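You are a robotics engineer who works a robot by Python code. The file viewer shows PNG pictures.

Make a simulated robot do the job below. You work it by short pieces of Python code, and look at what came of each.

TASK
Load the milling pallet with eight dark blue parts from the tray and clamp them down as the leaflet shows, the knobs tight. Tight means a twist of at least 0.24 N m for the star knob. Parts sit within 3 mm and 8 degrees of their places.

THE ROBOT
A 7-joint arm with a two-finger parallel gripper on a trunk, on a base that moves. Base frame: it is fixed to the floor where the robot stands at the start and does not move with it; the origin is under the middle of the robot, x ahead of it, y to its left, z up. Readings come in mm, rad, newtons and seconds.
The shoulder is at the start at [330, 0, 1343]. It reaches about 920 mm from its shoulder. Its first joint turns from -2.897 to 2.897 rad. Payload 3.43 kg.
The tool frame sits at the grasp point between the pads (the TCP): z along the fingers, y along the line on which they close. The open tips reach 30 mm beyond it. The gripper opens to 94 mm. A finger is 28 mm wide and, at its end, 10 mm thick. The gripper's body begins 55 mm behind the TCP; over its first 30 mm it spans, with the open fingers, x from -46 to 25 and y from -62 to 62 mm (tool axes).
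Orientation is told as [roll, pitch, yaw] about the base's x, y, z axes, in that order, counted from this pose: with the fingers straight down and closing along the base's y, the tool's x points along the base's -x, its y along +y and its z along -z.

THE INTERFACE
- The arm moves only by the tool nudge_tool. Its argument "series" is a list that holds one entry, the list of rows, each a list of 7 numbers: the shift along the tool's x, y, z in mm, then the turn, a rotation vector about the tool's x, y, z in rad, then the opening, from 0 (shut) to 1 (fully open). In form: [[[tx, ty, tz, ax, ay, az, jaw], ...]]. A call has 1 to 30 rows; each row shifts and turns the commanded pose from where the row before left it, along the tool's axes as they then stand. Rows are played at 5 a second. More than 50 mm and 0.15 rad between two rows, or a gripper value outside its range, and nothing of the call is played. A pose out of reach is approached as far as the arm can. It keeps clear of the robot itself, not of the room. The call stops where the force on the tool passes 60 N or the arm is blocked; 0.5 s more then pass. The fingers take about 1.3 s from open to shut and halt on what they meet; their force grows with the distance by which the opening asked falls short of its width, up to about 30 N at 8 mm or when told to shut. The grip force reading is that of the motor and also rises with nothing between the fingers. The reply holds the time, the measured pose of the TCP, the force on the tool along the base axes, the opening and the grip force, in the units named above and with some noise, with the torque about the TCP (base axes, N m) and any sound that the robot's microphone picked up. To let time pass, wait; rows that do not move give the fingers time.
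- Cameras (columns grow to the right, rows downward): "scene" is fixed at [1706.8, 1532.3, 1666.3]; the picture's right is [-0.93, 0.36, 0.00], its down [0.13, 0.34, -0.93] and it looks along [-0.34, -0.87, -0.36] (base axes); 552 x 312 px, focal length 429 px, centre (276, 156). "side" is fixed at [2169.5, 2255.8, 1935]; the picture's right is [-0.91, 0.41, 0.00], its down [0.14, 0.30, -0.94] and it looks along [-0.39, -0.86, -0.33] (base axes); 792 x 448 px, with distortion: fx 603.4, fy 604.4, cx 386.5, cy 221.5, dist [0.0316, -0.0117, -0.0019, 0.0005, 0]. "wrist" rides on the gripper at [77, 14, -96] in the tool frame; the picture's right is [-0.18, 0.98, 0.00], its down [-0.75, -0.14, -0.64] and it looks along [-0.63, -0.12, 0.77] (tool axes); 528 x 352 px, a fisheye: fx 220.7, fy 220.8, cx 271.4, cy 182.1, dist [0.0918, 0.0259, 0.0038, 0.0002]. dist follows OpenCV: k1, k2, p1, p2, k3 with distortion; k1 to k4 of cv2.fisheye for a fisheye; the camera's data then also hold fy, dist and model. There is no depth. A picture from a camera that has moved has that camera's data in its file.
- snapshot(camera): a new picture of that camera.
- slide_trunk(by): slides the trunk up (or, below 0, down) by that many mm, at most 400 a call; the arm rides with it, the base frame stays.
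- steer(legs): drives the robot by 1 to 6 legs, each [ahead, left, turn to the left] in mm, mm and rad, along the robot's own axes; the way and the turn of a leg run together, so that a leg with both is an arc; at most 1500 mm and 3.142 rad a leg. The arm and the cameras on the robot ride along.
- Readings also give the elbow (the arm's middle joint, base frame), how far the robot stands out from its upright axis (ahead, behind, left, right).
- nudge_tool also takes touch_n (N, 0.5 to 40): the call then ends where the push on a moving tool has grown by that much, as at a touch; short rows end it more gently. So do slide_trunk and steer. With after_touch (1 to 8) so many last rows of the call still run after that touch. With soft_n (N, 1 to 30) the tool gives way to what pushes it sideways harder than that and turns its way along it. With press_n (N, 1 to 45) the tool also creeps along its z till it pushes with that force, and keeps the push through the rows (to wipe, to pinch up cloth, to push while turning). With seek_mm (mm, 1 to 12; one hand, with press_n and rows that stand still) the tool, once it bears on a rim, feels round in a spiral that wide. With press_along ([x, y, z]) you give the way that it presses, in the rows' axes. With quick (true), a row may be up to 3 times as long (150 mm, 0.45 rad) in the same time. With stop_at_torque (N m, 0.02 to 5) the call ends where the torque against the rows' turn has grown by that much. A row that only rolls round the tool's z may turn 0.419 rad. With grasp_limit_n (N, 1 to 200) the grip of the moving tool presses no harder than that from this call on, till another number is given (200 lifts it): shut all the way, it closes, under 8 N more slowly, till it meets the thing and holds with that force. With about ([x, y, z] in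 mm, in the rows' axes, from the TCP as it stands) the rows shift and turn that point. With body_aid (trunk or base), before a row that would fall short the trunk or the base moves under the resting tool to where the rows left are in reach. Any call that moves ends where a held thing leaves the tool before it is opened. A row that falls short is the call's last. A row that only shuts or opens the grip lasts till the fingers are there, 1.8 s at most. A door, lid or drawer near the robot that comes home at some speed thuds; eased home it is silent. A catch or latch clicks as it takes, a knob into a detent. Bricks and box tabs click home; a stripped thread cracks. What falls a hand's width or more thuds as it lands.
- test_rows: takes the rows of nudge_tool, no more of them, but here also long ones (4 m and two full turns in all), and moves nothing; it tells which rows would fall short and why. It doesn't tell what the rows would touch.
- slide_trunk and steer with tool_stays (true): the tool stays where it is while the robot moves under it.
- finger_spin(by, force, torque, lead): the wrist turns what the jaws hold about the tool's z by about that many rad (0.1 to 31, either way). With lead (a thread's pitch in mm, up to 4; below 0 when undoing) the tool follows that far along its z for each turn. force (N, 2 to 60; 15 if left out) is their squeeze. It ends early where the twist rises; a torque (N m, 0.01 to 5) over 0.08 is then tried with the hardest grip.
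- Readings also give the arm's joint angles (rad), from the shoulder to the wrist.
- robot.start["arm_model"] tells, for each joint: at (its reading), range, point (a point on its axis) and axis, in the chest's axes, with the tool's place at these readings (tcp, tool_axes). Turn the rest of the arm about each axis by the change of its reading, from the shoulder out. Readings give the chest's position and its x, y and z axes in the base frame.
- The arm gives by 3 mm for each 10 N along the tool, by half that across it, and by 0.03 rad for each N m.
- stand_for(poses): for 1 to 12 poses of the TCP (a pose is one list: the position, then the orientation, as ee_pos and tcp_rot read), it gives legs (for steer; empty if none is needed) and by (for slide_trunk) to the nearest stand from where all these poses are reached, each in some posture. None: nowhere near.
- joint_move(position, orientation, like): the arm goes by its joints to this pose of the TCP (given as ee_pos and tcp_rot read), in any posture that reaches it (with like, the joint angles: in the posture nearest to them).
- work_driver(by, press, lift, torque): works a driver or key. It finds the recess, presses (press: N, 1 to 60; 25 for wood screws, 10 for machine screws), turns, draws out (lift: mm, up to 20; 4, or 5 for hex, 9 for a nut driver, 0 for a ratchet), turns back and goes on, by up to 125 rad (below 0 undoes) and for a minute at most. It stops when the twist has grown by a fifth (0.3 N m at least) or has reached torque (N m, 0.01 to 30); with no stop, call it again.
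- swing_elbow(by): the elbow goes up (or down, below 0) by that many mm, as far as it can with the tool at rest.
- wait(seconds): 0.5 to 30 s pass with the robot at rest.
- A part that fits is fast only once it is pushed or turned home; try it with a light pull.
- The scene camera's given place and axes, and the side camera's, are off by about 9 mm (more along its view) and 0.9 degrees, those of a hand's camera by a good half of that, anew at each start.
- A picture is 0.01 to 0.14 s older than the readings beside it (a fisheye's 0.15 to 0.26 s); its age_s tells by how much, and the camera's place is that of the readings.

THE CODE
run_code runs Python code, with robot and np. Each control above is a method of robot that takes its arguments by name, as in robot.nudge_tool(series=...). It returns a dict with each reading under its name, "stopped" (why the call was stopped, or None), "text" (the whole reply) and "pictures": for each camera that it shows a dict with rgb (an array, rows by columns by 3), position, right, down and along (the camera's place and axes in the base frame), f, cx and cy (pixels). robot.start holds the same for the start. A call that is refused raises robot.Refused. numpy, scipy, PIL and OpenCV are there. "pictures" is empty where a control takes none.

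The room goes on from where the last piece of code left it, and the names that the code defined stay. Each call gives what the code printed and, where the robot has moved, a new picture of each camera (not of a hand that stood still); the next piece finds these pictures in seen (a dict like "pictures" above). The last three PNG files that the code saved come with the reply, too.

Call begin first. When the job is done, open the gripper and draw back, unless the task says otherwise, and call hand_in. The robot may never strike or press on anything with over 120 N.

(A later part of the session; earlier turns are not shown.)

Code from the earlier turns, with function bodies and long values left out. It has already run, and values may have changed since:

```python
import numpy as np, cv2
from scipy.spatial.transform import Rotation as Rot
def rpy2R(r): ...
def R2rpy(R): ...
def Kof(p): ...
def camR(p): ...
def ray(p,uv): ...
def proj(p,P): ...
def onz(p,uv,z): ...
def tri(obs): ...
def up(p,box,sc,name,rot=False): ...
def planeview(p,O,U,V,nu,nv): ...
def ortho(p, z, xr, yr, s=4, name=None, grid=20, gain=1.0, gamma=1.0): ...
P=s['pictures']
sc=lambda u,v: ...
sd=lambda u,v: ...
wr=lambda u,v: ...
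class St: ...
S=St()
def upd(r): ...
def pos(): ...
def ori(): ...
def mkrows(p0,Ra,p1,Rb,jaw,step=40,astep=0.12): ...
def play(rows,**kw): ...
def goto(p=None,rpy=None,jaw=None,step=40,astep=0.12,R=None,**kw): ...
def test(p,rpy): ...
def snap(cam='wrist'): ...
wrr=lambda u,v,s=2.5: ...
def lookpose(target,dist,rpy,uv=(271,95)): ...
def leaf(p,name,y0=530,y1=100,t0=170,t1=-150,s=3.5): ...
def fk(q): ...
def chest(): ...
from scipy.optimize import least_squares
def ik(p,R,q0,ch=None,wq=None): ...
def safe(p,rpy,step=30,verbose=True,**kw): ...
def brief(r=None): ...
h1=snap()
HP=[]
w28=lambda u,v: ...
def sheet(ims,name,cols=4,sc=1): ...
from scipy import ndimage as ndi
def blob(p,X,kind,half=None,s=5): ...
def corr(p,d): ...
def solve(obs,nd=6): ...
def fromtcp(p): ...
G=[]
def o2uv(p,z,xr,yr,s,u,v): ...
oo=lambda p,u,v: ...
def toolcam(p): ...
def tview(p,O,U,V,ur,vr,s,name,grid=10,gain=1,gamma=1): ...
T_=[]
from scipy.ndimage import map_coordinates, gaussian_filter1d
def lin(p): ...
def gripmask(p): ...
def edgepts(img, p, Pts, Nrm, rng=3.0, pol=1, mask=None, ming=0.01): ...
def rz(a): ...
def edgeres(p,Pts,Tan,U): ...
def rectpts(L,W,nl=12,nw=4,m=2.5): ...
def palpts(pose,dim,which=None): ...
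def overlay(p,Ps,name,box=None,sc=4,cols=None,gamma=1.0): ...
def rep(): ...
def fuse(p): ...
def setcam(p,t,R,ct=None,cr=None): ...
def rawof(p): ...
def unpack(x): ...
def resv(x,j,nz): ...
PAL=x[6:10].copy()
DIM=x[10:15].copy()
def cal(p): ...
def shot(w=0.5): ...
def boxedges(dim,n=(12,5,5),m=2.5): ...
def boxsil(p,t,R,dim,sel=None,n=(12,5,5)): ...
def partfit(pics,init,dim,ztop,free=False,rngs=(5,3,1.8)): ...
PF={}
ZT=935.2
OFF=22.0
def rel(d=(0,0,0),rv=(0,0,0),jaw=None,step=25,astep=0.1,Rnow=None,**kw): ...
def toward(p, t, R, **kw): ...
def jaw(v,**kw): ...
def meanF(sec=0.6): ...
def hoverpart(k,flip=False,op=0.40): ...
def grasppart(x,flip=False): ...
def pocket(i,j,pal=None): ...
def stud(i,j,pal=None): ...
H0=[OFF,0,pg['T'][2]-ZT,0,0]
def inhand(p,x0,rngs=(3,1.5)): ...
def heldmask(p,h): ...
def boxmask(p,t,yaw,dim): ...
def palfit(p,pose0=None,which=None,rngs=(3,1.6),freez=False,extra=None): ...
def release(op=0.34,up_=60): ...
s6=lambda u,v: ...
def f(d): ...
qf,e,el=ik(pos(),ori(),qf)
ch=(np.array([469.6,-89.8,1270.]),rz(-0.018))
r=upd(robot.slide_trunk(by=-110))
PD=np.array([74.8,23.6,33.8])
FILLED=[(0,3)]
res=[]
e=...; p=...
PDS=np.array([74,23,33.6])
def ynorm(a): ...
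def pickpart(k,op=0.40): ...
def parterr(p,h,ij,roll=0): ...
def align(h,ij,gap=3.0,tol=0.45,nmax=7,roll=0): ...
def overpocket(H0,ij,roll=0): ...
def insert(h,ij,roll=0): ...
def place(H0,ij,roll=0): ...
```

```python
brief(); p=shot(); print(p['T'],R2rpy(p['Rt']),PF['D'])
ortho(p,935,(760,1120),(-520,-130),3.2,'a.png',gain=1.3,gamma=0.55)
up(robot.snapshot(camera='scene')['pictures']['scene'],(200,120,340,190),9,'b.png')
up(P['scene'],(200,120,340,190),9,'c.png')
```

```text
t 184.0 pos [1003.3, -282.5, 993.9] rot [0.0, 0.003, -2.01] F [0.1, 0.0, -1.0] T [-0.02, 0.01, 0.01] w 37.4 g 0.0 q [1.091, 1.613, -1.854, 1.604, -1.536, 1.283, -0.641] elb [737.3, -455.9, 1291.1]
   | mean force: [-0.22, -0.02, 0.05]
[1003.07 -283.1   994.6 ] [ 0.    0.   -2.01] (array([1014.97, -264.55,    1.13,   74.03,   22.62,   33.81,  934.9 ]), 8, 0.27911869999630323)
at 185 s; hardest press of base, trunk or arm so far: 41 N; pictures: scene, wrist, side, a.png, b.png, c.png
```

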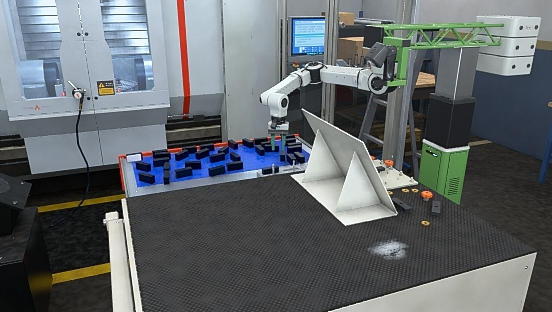

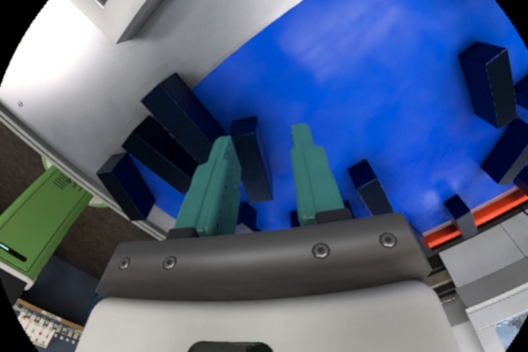

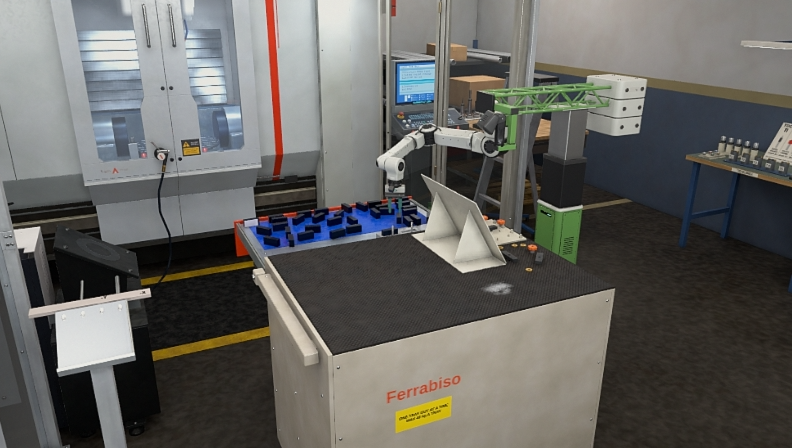

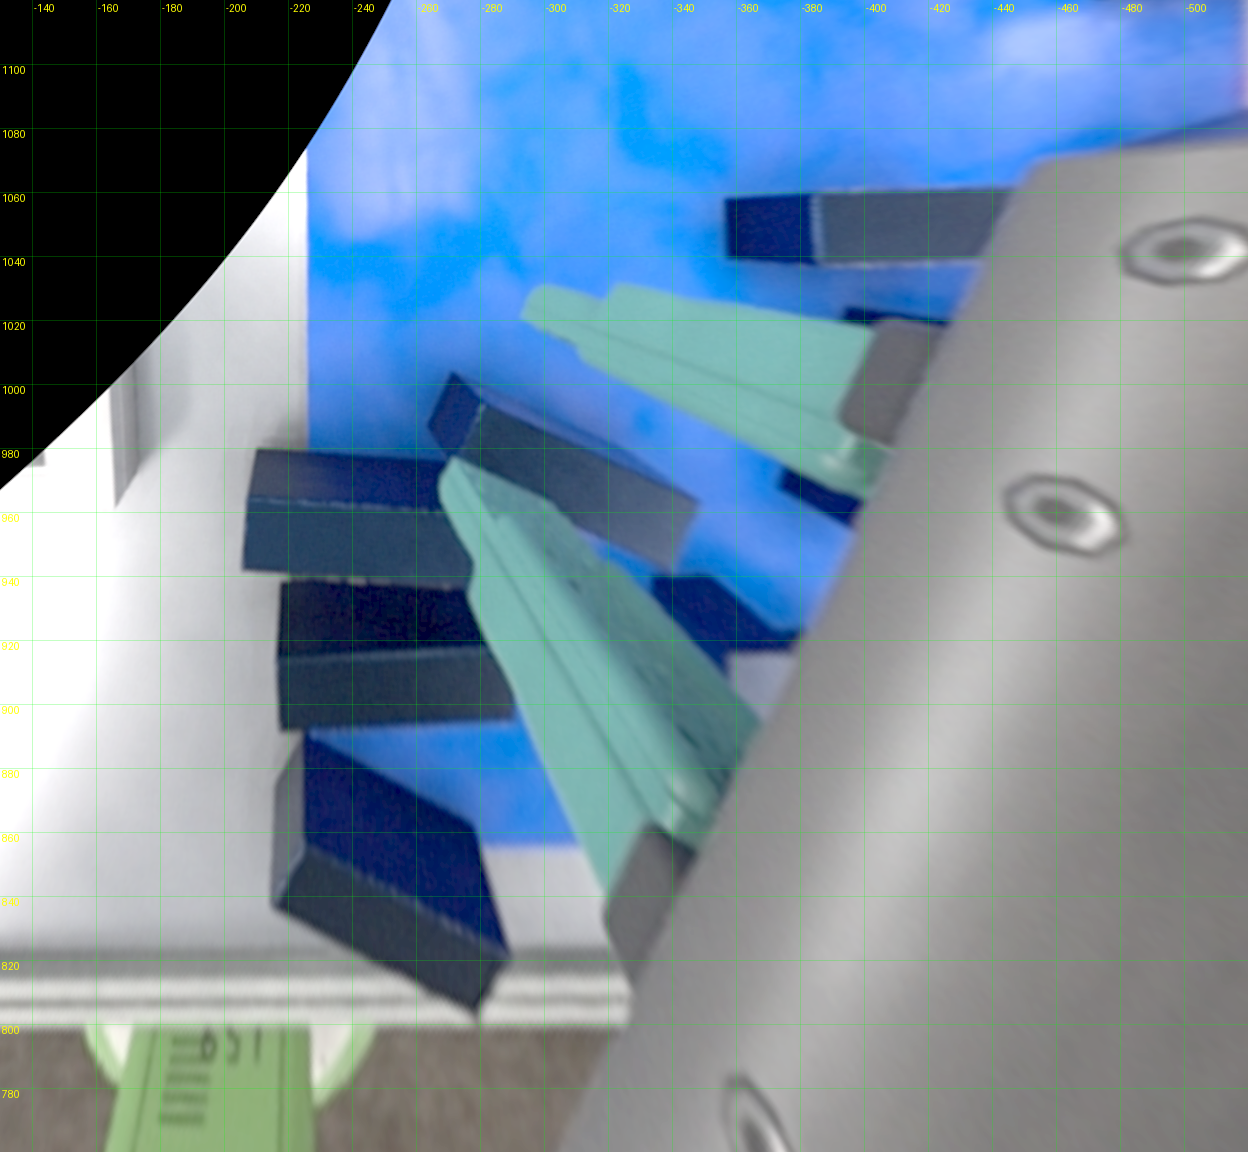

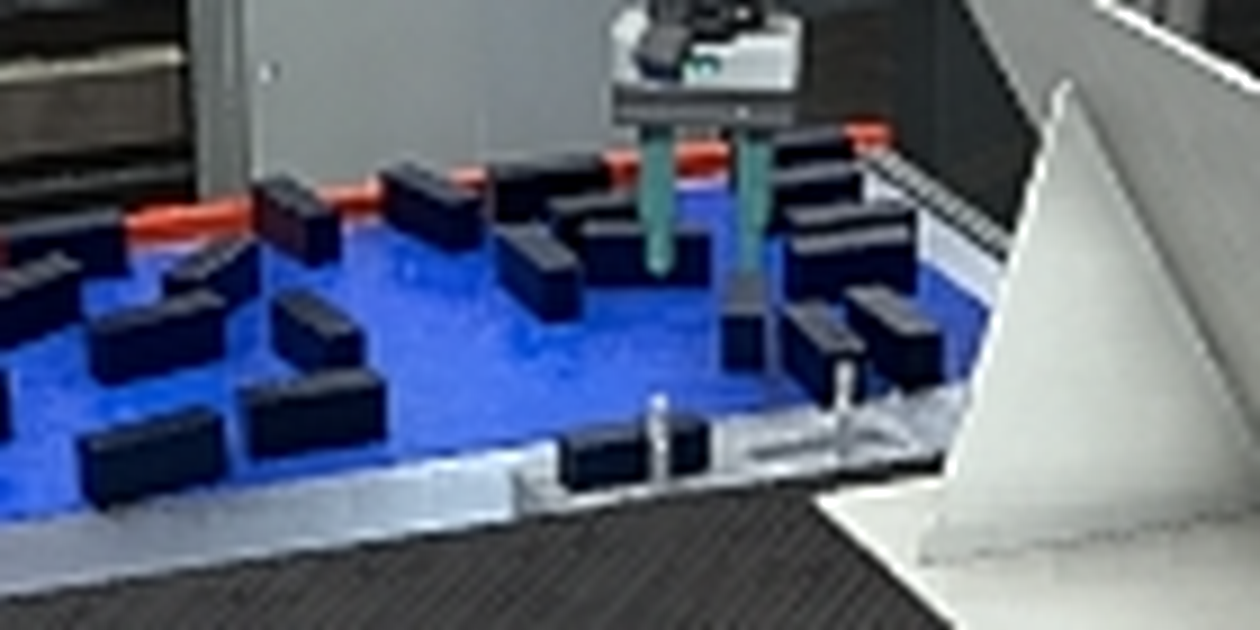

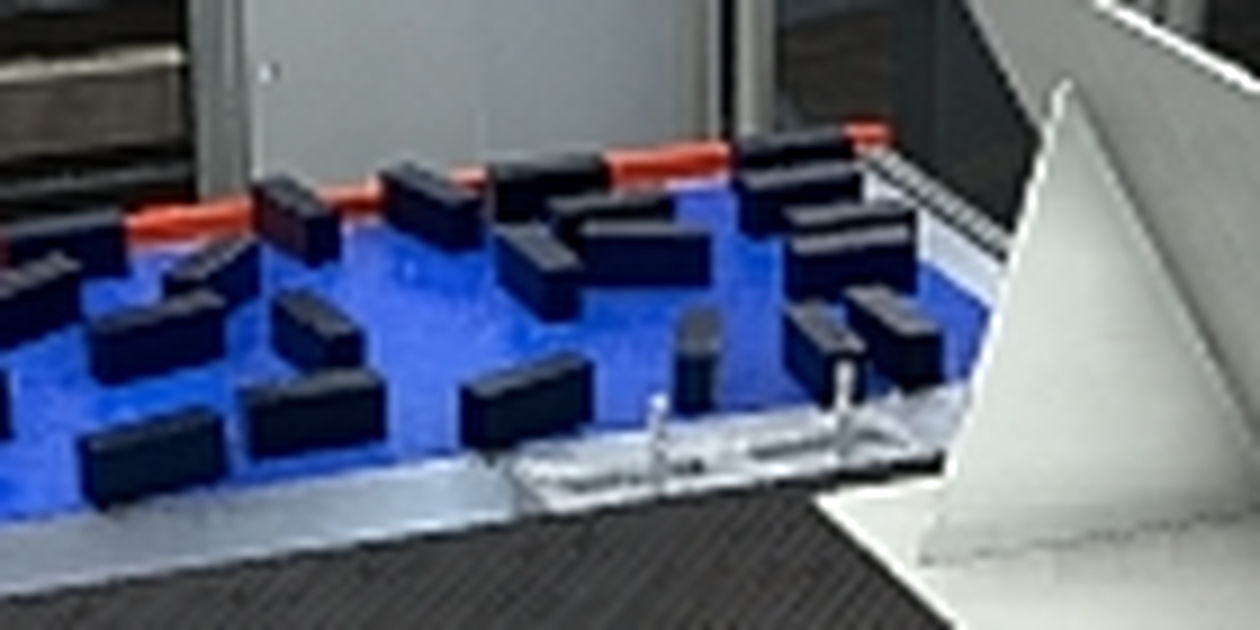

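```python
y,n_,e=partfit([p],(969,-310,1.13),PDS,ZT); print(y,e)
PF['D']=(y,n_,e)
H0=pickpart('D'); ok=place(H0,(0,2))
p=shot(); overlay(p,[],'a.png',(130,0,480,240),4,gamma=0.7)
```

```text
[ 970.26 -311.01    1.08   74.     23.     33.6   935.2 ] 0.3792452035067795
D fit [ 967.63 -309.96   -2.01] was [ 970.26 -311.01   -2.06] 0.49852488382137294
before [ -0.01  -0.02 945.69] [0.48 0.95 2.92]
lifted w 23.6 dF [ 0.09  0.14 -1.91]
inhand [22.77  0.15 10.27] [ 1.07 -3.95] 42
  err [  0.16  -0.39 -23.2 ] rv [-0.27  6.45 -0.53] n 82 pal [0.51 0.27 0.25]
  err [-0.94 -0.6  -2.72] rv [-3.42 -0.57 -0.65] n 80 pal [0.16 0.61 0.95]
  err [ 0.13  0.03 -3.83] rv [-3.98 -1.19 -0.81] n 81 pal [ 0.57 -0.32  0.42]
t 206.5 pos [1127.6, -55.4, 966.4] rot [0.005, 0.006, 0.053] F [-0.9, -0.5, -0.6] T [-0.01, -0.02, 0.0] w 23.6 g 29.9 q [0.433, 1.478, -1.792, 1.072, -1.541, 1.335, -2.56] elb [883.7, -269.2, 1247.4]
   | stopped in row 4: the force on the tool changed by as much as was asked; the commanded pose now lies on the row's line, as far along as the tool got
final [-0.93 -0.53 -0.76] [-0.99  0.49 -0.41] [-0.77, -1.03, -0.93] [-0.   -0.05 -0.   -0.   -0.  ]
NOT SEATED
at 208 s; hardest press of base, trunk or arm so far: 41 N; pictures: scene, wrist, side, a.png
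```

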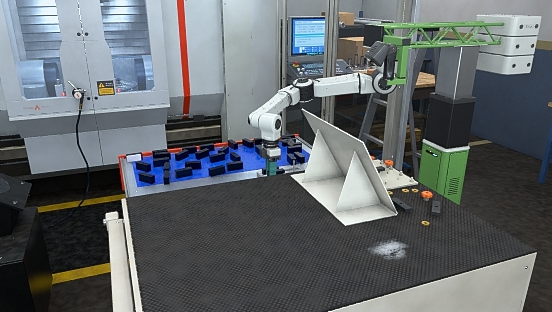

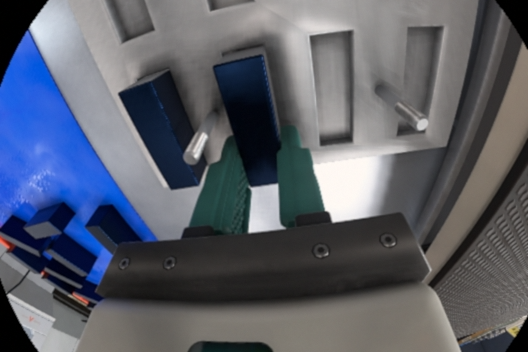

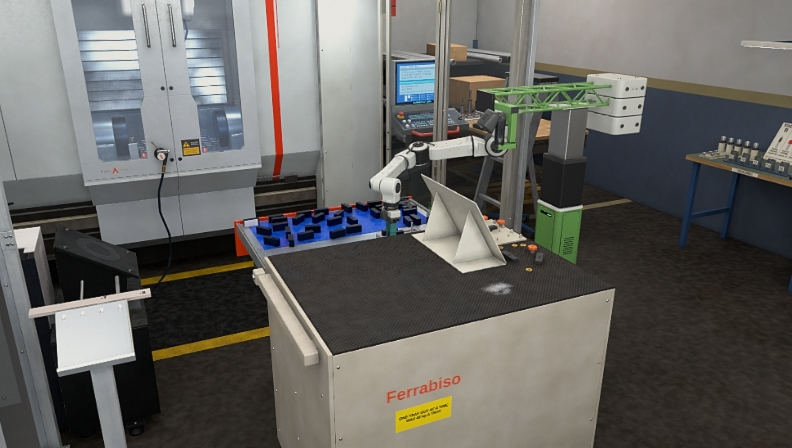

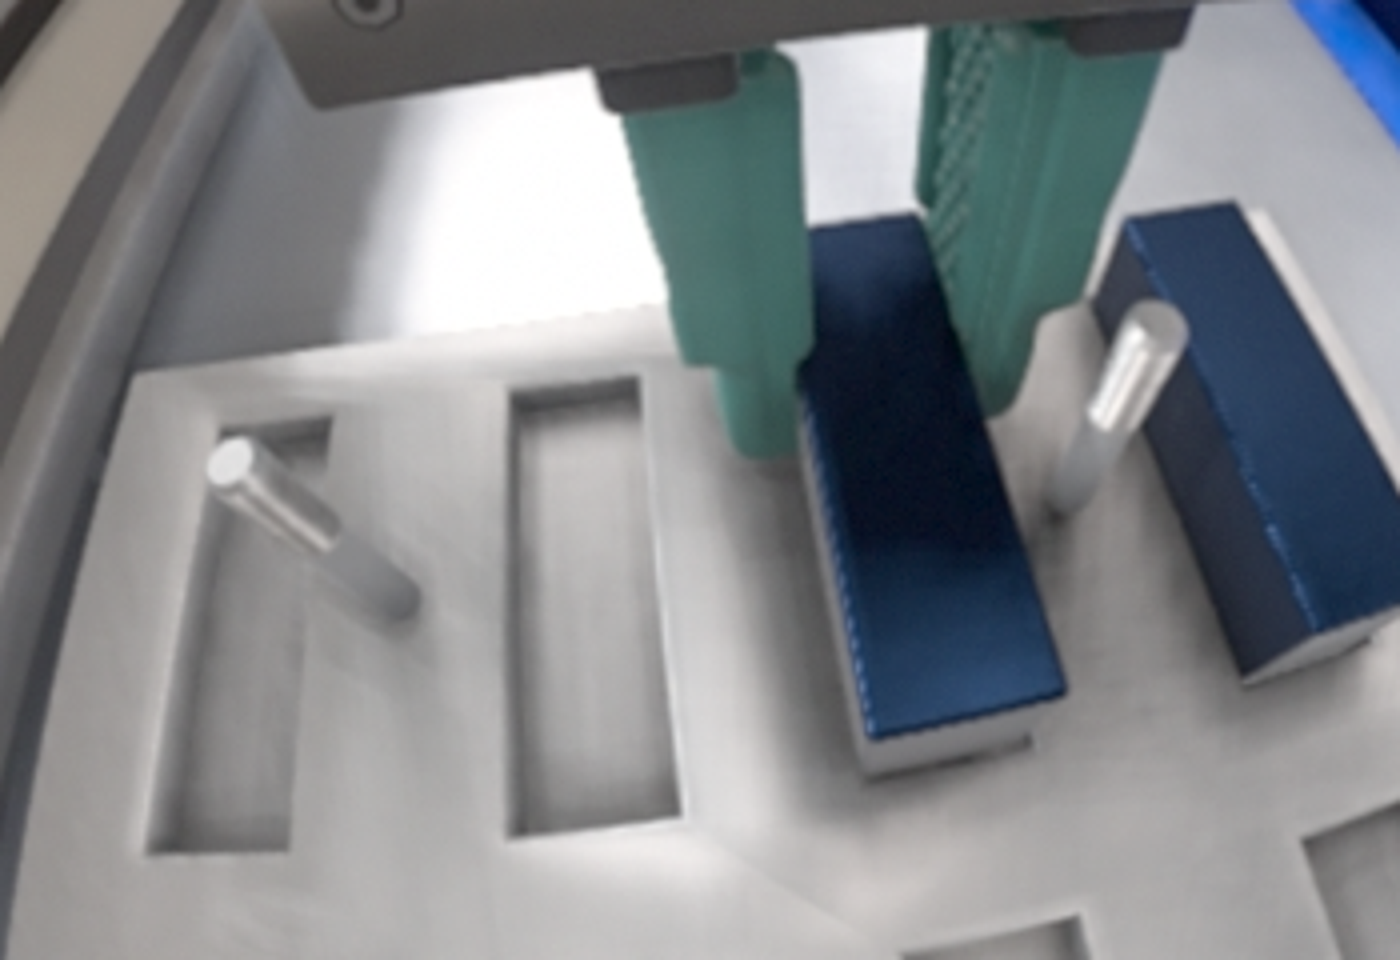

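```python
def seat(h,ij,roll=0,tries=5):
    for k in range(tries):
        p=shot(); err,rv,ps,n2,bot=parterr(p,h,ij,roll); print('  state',err,rv*1000,S.last['mean force'])
        if err[2]>6.3-12*abs(roll): return True,p
        for m in range(3):
            if max(abs(err[:2]))<0.4 or err[2]>2: break
            rel(np.r_[err[:2],0.5 if m==0 else 0],Rnow=p['Rt']); p=shot(); err,rv,ps,n2,bot=parterr(p,h,ij,roll); print('   adj',err)
        r=rel((0,0,-(12-err[2])),step=2,touch_n=4)
    return False,p
def insert(h,ij,roll=0):
    p,err=align(h,ij,roll=roll,gap=2+12*abs(roll))
    r=rel((0,0,-14),step=2,touch_n=4)
    return seat(h,ij,roll)
ok,p=seat(S.h,(0,2)); print(ok)
if ok: release(); FILLED.append((0,2)); brief()
```

```text
state [-0.91 -1.04 -0.91] [0.38 0.71 0.76] [0.97, -2.36, -0.36]
   adj [-0.31  1.51 -1.08]
   adj [-0.56 -0.08 -1.01]
   adj [ 0.45  0.56 -0.99]
  state [ 0.28 -0.21  8.24] [ 0.38 -0.9  -1.53] [-0.25, -2.66, -1.05]
True
t 216.9 pos [1125.9, -55.0, 1041.3] rot [0.0, 0.006, 0.053] F [0.9, 0.1, 0.0] T [0.01, -0.01, -0.01] w 32.3 g 0.1 q [0.457, 1.588, -1.74, 1.136, -1.482, 1.429, -2.534] elb [885.4, -277.8, 1292.7]
at 217 s; hardest press of base, trunk or arm so far: 41 N; pictures: scene, wrist, side
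```

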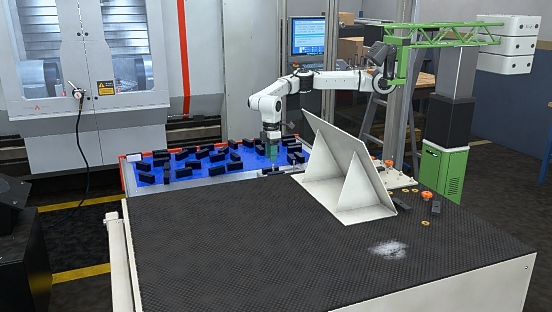

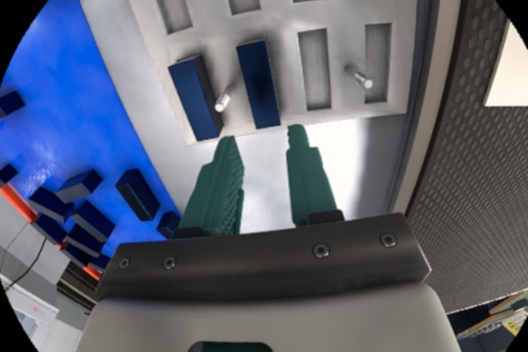

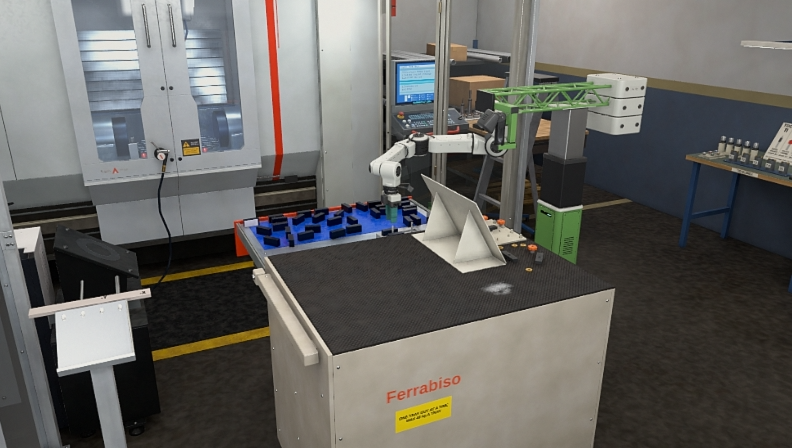

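```python
H0=pickpart('C',0.36); ok=place(H0,(0,1))
p=shot(); overlay(p,[],'a.png',(100,0,480,240),3.5,gamma=0.7)
```

```text
C fit [ 951.73 -242.74   -1.65] was [ 951.51 -242.66   -1.64] 0.5717001813959205
before [  0.22   0.77 947.07] [ 0.22 -3.59 -3.78]
lifted w 23.3 dF [-0.08  0.55 -1.88]
inhand [21.52 -0.07 11.2 ] [ -0.11 -13.92] 40
  err [ -0.14   2.71 -21.92] rv [ 1.96 11.13 -1.34] n 63 pal [ 0.35 -0.23  0.48]
  err [-0.45 -0.39 -0.83] rv [-1.91  3.03 -1.83] n 63 pal [ 0.56 -0.38  0.41]
  err [-0.76 -0.57 -1.67] rv [-2.89  2.88 -2.42] n 63 pal [ 0.24 -0.3  -0.44]
  err [-0.7   0.43 -1.73] rv [-2.36  2.79 -2.04] n 60 pal [ 0.53 -0.71  0.45]
  err [-0.12 -0.01 -1.83] rv [-2.8   2.91 -2.31] n 61 pal [ 0.05 -0.03  0.65]
  state [-0.52  0.56  8.19] [-2.82  2.3  -2.1 ] [-0.19, 0.1, -1.33]
t 247.1 pos [1121.4, -2.8, 1043.2] rot [0.003, 0.012, 0.053] F [0.7, 0.1, 0.2] T [0.01, 0.03, 0.0] w 32.4 g 0.0 q [0.351, 1.59, -1.742, 1.089, -1.466, 1.435, -2.477] elb [896.2, -236.7, 1290.9]
at 248 s; hardest press of base, trunk or arm so far: 41 N; pictures: scene, wrist, side, a.png
```

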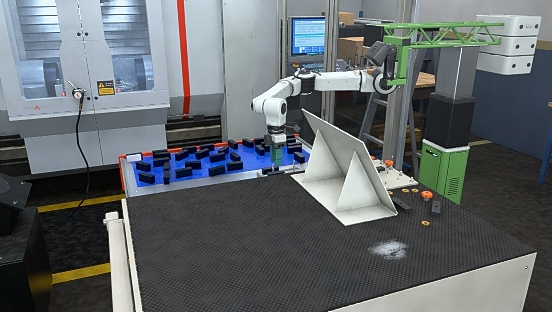

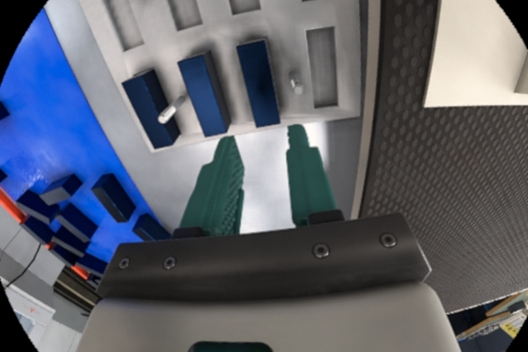

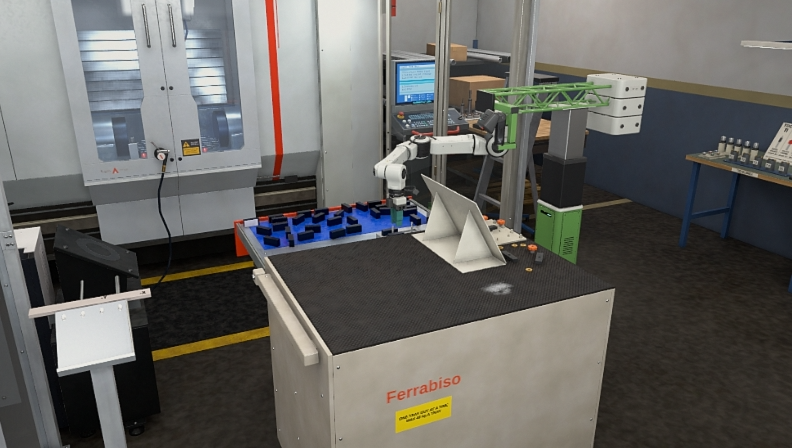

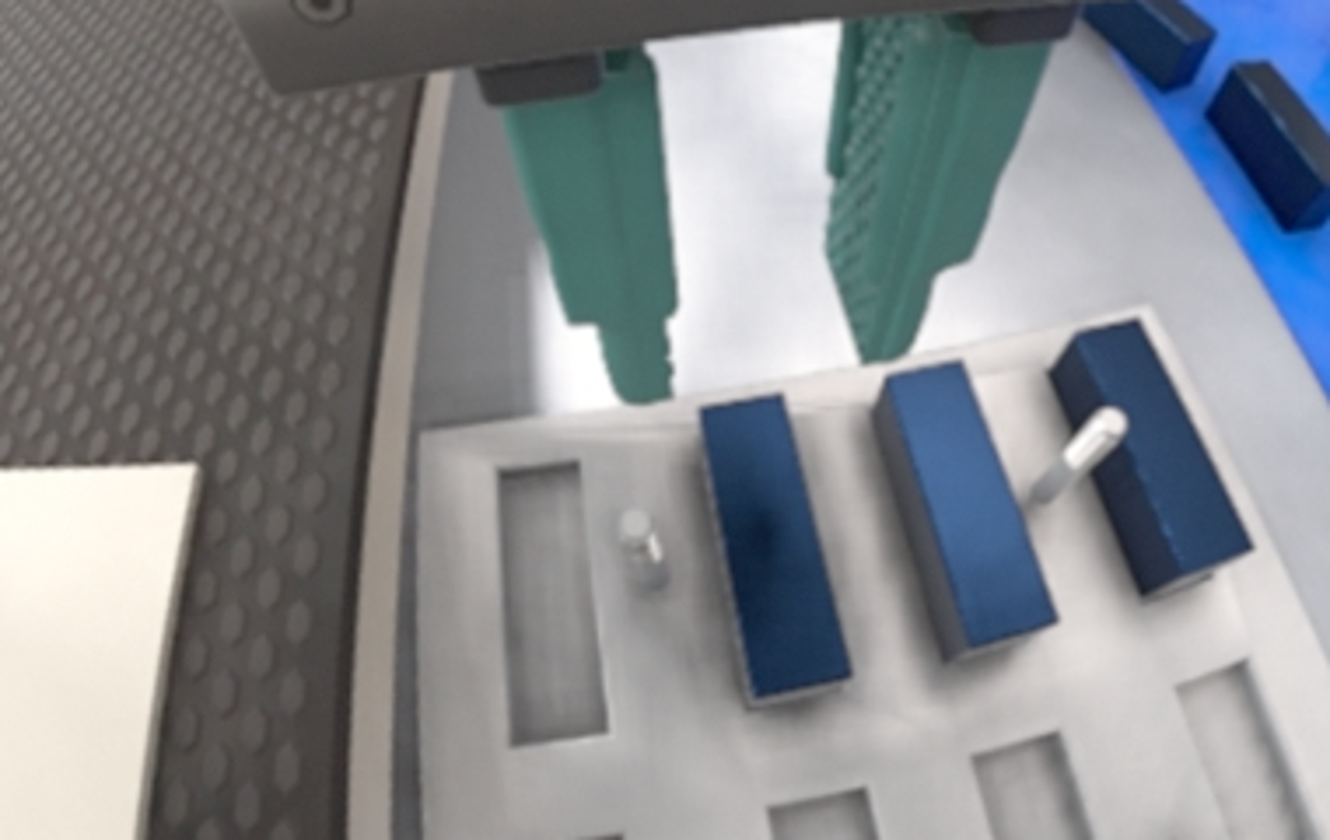

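```python
u35=lambda u,v:(480-u/3.5-.5,240-v/3.5-.5)
print('mat edge',onz(p,[u35(352,600),u35(372,300),u35(347,800)],1000))
LM={}
TOPZ=25.8
def lmpts(ps,ij,d=None):
    d=LM[ij] if d is None else d
    P0,N0=rectpts(PD[0]-0.3,PD[1]-0.1,12,5); R=rz(ps[3]+d[2]); c=pocket(*ij,ps)+rz(ps[3])@[d[0],d[1],TOPZ]
    N=N0@R.T; return P0@R.T+c,N,np.cross([0,0,1.],N)
def lmedges(p,ps,ij,d,rng,mk):
    Pp,Nn,Tt=lmpts(ps,ij,d); U,s_,ok,_=edgepts(lin(p)[...,0],p,Pp,Nn,rng,1,mk,0.07)
    v=p['position']-Pp; v/=np.linalg.norm(v,axis=1,keepdims=True)
    ok&=(np.sum(v*Nn,1)<0.22)
    return U,ok
def palfit(p,pose0=None,which=None,rngs=(3,1.6),freez=False,extra=None,uselm=True,dbg=None):
    ps=(PAL if pose0 is None else pose0).copy(); img=lin(p).mean(2); mk0=gripmask(p)
    if extra is not None: mk0=mk0|extra
    for a in (0,1):
        for b in (0,1): mk0=mk0|boxmask(p,stud(a,b)+[0,0,56],0,[6,6,56])
    mk=mk0|ndi.binary_dilation(img<0.16,iterations=3)
    for ij in FILLED: mk|=boxmask(p,pocket(*ij)+[0,0,26],PAL[3],[76,25,28])
    for rng in rngs:
        Pp,Nn,Tt=palpts(ps,DIM,which); U,s_,ok,_=edgepts(img,p,Pp,Nn,rng,1,mk,0.02)
        LL=[(ij,)+lmedges(p,ps,ij,LM[ij],rng,mk0) for ij in LM] if uselm else []
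        def g(x): return np.array([x[0],x[1],x[3] if freez else ps[2],x[2]])
        def f(x):
            Pp,Nn,Tt=palpts(g(x),DIM,which); out=[edgeres(p,Pp[ok],Tt[ok],U[ok]),(g(x)-PAL)*[.3,.3,.6,300]]
            for ij,U2,ok2 in LL:
                Pp,Nn,Tt=lmpts(g(x),ij); out.append(edgeres(p,Pp[ok2],Tt[ok2],U2[ok2]))
            return np.concatenate(out)
        s=least_squares(f,ps[[0,1,3,2] if freez else [0,1,3]],loss='soft_l1',f_scale=0.3,x_scale='jac'); ps=g(s.x)
    if dbg is not None: dbg+=[U[ok]]+[U2[ok2] for ij,U2,ok2 in LL]
    return ps,len(s.fun)-4,float(np.median(np.abs(s.fun)))
def addlm(pics,ijs):
    PS=[palfit(p,freez=True)[0] for p in pics]
    for ij in ijs:
        d=np.zeros(3)
        for rng in (2.5,1.5):
            E=[lmedges(p,ps,ij,d,rng,gripmask(p)) for p,ps in zip(pics,PS)]
            def f(d):
                out=[d*[.2,.2,10]]
                for p,ps,(U,ok) in zip(pics,PS,E):
                    Pp,Nn,Tt=lmpts(ps,ij,d); out.append(edgeres(p,Pp[ok],Tt[ok],U[ok]))
                return np.concatenate(out)
            s=least_squares(f,d,loss='soft_l1',f_scale=0.3,x_scale='jac'); d=s.x
        LM[ij]=d; print('LM',ij,d[:2],round(d[2],4),len(s.fun),np.median(np.abs(s.fun)))
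pics=[p]
for q in ([1070,-10,1050],[1075,-80,1050]):
    safe(q,[0,0,0.05],jaw=0.8,verbose=False); pics.append(shot())
addlm(pics,FILLED)
dbg=[]; print(palfit(pics[1],freez=True,dbg=dbg)); overlay(pics[1],dbg,'a.png',(100,0,480,240),3.5,gamma=0.7)
```

```text
mat edge [[1079.38   74.94 1000.  ]
 [1143.98   78.57 1000.  ]
 [1046.09   73.65 1000.  ]]
LM (0, 3) [ 0.42 -0.03] 0.0039 53 0.08997170268371928
LM (0, 2) [-0.48 -0.05] 0.0023 71 0.09474718600174993
LM (0, 1) [-0.04 -0.4 ] 0.0036 75 0.11583522761225683
(array([1051.63,  -32.64,  920.56,    0.05]), 178, 0.17460110986720284)
at 251 s; hardest press of base, trunk or arm so far: 41 N; pictures: scene, wrist, side, a.png
```

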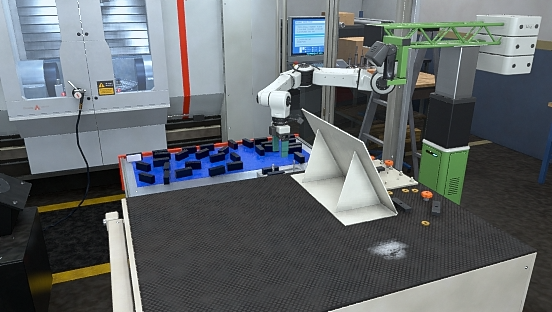

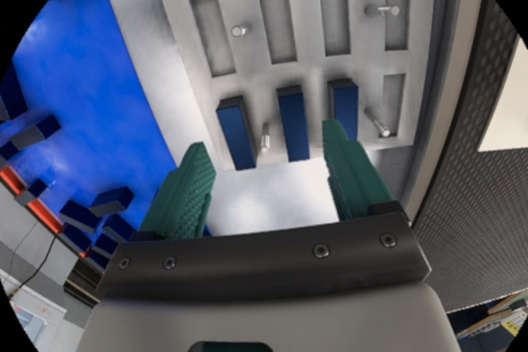

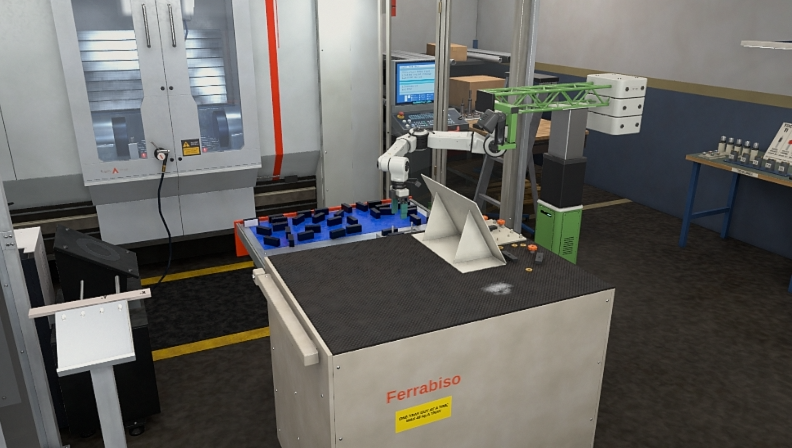

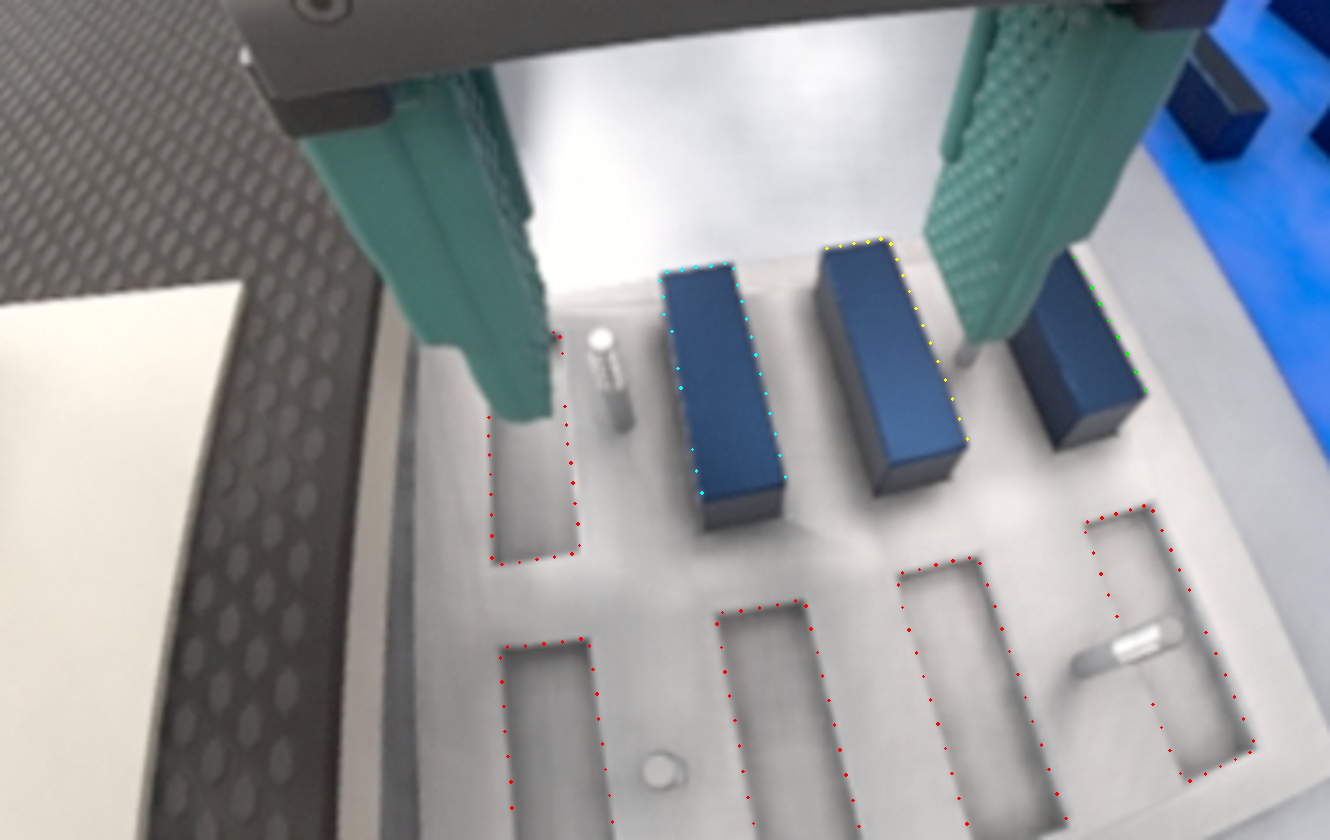

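```python
def profile(p,x,z=1000,yr=(50,130)):
    ys=np.arange(yr[0],yr[1],0.2); v=0
    for dx in np.arange(-8,8.1,1):
        uv=proj(p,np.c_[np.full_like(ys,x+dx),ys+dx*0.05,np.full_like(ys,z)]); v=v+map_coordinates(lin(p)[...,0],[uv[:,1],uv[:,0]],order=1)
    return ys,v/17
import matplotlib; matplotlib.use('Agg'); import matplotlib.pyplot as plt
```

```text
Traceback (most recent call last):
  File "code49", line 6, in <module>
    import matplotlib; matplotlib.use('Agg'); import matplotlib.pyplot as plt
    ^^^^^^^^^^^^^^^^^
ModuleNotFoundError: No module named 'matplotlib'
at 251 s; hardest press of base, trunk or arm so far: 41 N; pictures: none, as the robot has not moved
```

```python
VW=[pics[0],pics[1],pics[2],cal(G[0]),cal(G[1]),cal(T_[0]),cal(HP[2]),cal(h1)]
ims=[]
for p in VW:
    print(p['position'])
    ims.append(tview(p,[0,0,1000],[0,-1,0],[-1,0,0],(-120,-40),(-1120,-900),4.5,None,grid=10,gamma=0.7))
sheet(ims[:4],'a.png',4); sheet(ims[4:],'b.png',4)
```

```text
[1048.13   10.96 1138.14]
[ 996.26    6.72 1144.79]
[ 998.98  -67.63 1144.86]
[ 924.96  -32.1  1213.74]
[ 886.34 -133.81 1205.34]
[ 882.72 -266.43 1205.48]
[ 653.39  166.51 1258.26]
[ 749.74  202.61 1250.37]
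at 251 s; hardest press of base, trunk or arm so far: 41 N; pictures: a.png, b.png
```

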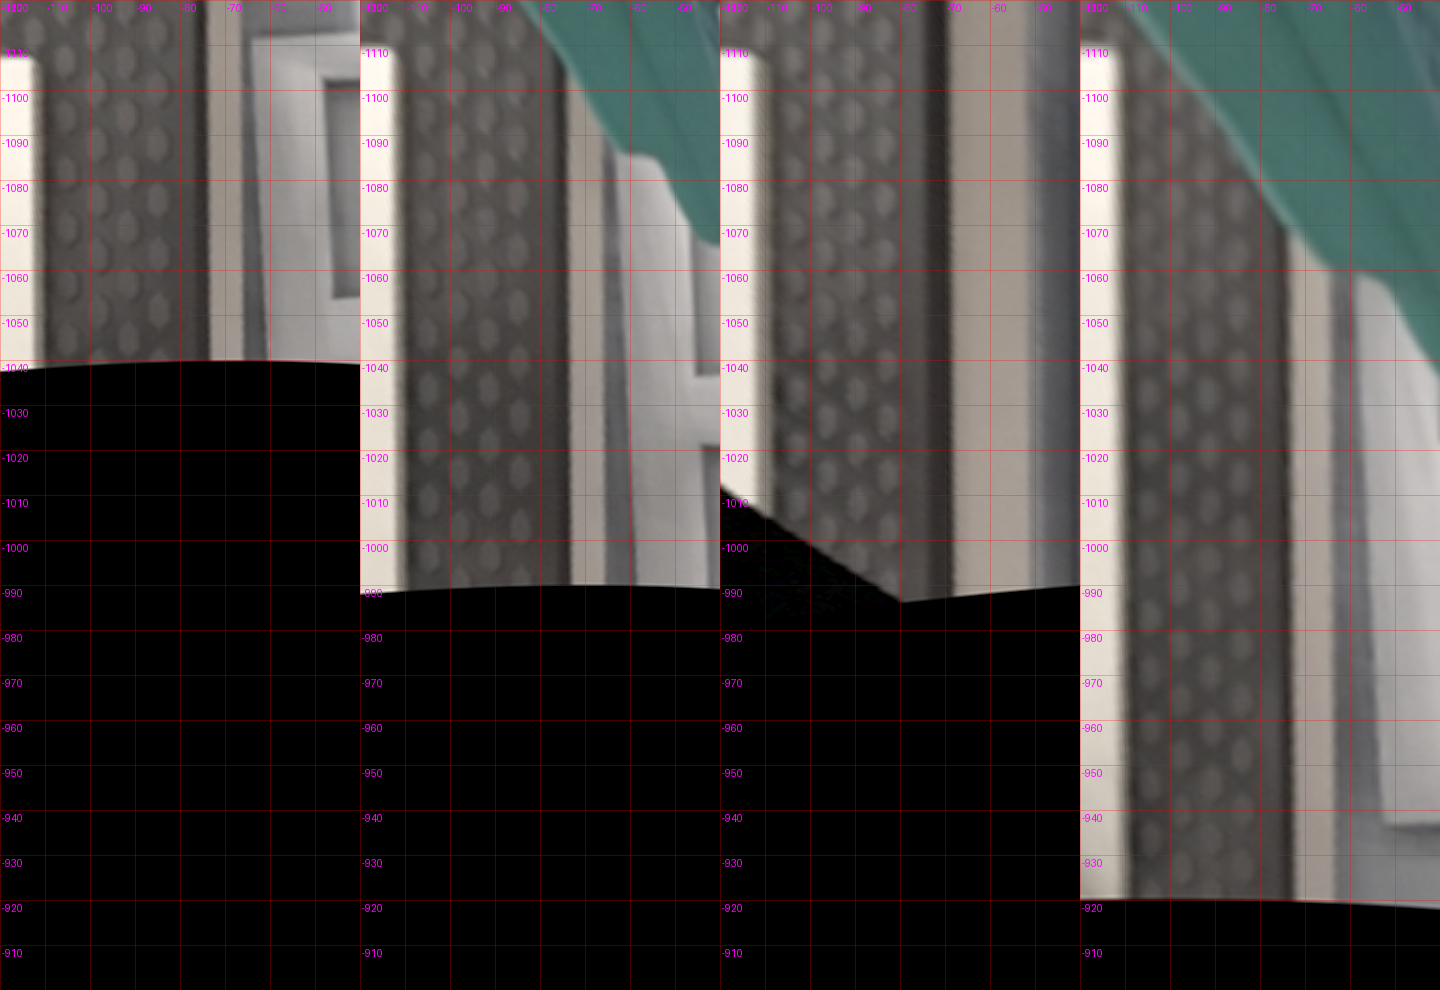

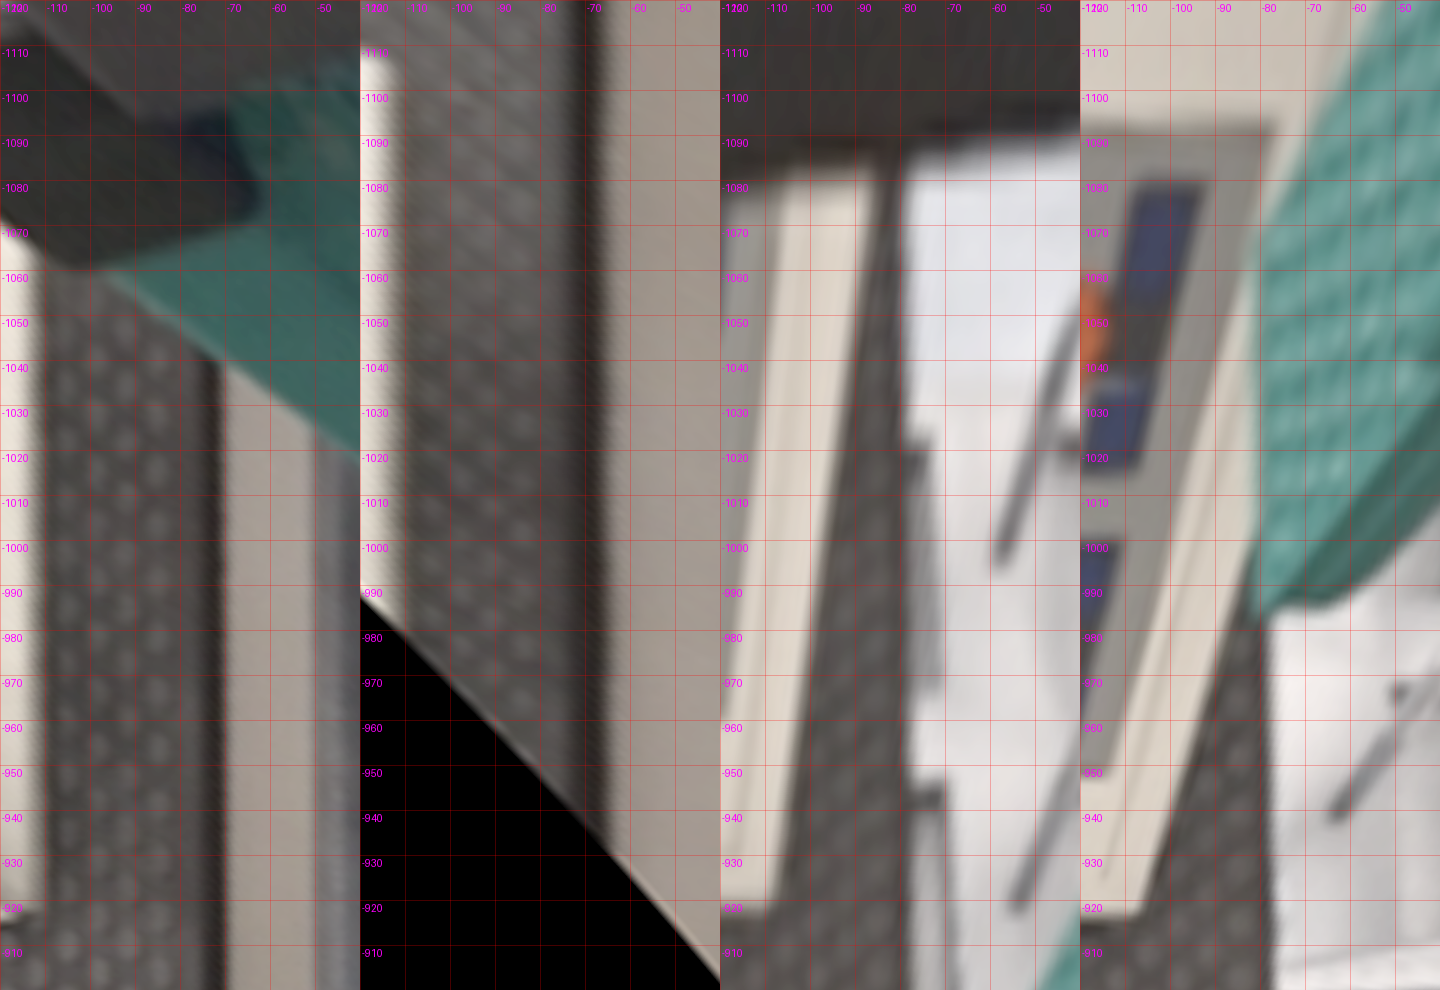

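```python
TILT=0.15
def yawto(target,cur=None):
    pass
def pickend(k,via=None,op=0.90):
    x=PF[k][0].copy(); yaw=x[2]+np.pi/2
    while yaw>-1.9: yaw-=np.pi
    while yaw<-1.9-np.pi: yaw+=np.pi
    x[2]=yaw+np.pi/2
    def gp(y):
        yw=y[2]-np.pi/2; R=rpy2R([0,-TILT,yw]); c=np.r_[y[:2],ZT]; return c+[0,0,-8]-R[:,2]*21+R[:,0]*1.0,R,yw
    g,R,yw=gp(x)
    if pos()[2]<1035: rel((0,0,1045-pos()[2]))
    if via is not None: safe(np.r_[g[:2],1050],[0,0,via],step=40,astep=0.13,verbose=False)
    safe(np.r_[g[:2],1045],[0,-TILT,yw],jaw=op,step=40,astep=0.13,verbose=False)
    safe(np.r_[g[:2],995],[0,-TILT,yw],verbose=False)
    p=shot(); y,_,e=partfit([p],x[:3],PDS,ZT,rngs=(3,1.8)); print(k,'fit',y[:3],'was',x[:3],e)
    assert np.linalg.norm(y[:2]-x[:2])<3 and abs(y[2]-x[2])<0.05
    g,R,yw=gp(y)
    toward(p,np.r_[g[:2],974],R,step=15)
    p=shot(); y2,_,e=partfit([p],y[:3],PDS,ZT,rngs=(2.5,1.8)); print('   fit2',y2[:3]); assert np.linalg.norm(y2[:2]-y[:2])<2
    r=toward(p,g,R,touch_n=5,step=10)
    if r['stopped']: brief(); raise RuntimeError('touch')
    p=shot(); d=p['T']-g
    if max(abs(d[:2]))>1.2: toward(p,g,R); p=shot()
    print('before',p['T']-g,1000*Rot.from_matrix(p['Rt']@R.T).as_rotvec()); F0=np.array(S.last['mean force'])
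    jaw(0.0); p2=shot(); rel((0,0,25),step=10); F=meanF(); print('lifted w',S.last['width'],'dF',F-F0)
    assert 72<S.last['width']<77
    rel((0,0,1045-pos()[2]))
    T=(p['T']+p2['T'])/2; th=p['Rt'].T@(np.r_[y[:2],ZT]-T); th[1]=0
    return th,p['Rt'].T@rz(R2rpy(p['Rt'])[2]+np.pi/2)
def inhand2(p,H,rngs=(3,1.5)):
    q=toolcam(p); t0,Rh=H; x=np.zeros(6); img=lin(p).max(2); mk=gripmask(p)
    tr=lambda y:(t0+y[:3],Rot.from_rotvec(y[3:]).as_matrix()@Rh)
    for rng in rngs:
        Pp,Nn,Tt,sel=boxsil(q,*tr(x),PD-[.3,.2,.2],n=(24,6,6)); U,s_,ok,_=edgepts(img,q,Pp,Nn,rng,1,mk,0.06)
        def f(y):
            Pp,Nn,Tt,_=boxsil(q,*tr(y),PD-[.3,.2,.2],sel,n=(24,6,6)); return np.r_[edgeres(q,Pp[ok],Tt[ok],U[ok])/1.5,y/[2,.4,.6,.015,.005,.02]]
        s=least_squares(f,x,loss='soft_l1',f_scale=0.7,x_scale='jac'); x=s.x
    return tr(x),x,(Pp,U[ok],q)
HB=pickend('B',via=-1.5); brief(); print(HB)
safe([1000,-200,1045],[0,-TILT,-4.0],verbose=False); safe([1060,-60,1045],[0,-TILT,-4.66])
p=shot(); H,dx,dbg=inhand2(p,HB); print(dx[:3],dx[3:]*1000)
overlay(p,[dbg[1],proj(dbg[2],dbg[0])],'a.png',(100,0,480,240),3.5,gamma=0.7)
```

```text
B fit [ 905.17 -253.88   -1.52] was [ 905.48 -253.19   -1.52] 0.1323267153623679
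   fit2 [ 905.49 -253.69   -1.52]
before [1.3  0.37 0.45] [ 3.21 -8.03 -5.36]
lifted w 74.4 dF [ 0.03  0.02 -1.86]
t 266.7 pos [910.2, -253.9, 1045.2] rot [-0.003, -0.145, -3.1] F [-0.5, -0.2, -1.1] T [0.01, -0.01, -0.01] w 74.4 g 29.5 q [1.166, 1.784, -1.88, 1.892, -1.368, 1.332, 0.592] elb [709.8, -462.7, 1353.4]
(array([-3.38,  0.  , 13.51]), array([[ 0.  ,  0.99, -0.14],
       [ 1.  , -0.  , -0.  ],
       [-0.  , -0.14, -0.99]]))
t 270.7 pos [1058.2, -57.2, 1043.6] rot [-0.002, -0.146, 1.625] F [0.0, -0.7, -1.5] T [0.04, 0.01, -0.02] w 74.4 g 29.6 q [0.613, 1.761, -1.948, 1.485, -1.216, 1.124, 2.25] elb [856.2, -328.0, 1349.0]
[ 0.63 -0.11 -1.39] [ 8.41  1.24 38.22]
at 271 s; hardest press of base, trunk or arm so far: 41 N; pictures: scene, wrist, side, a.png
```

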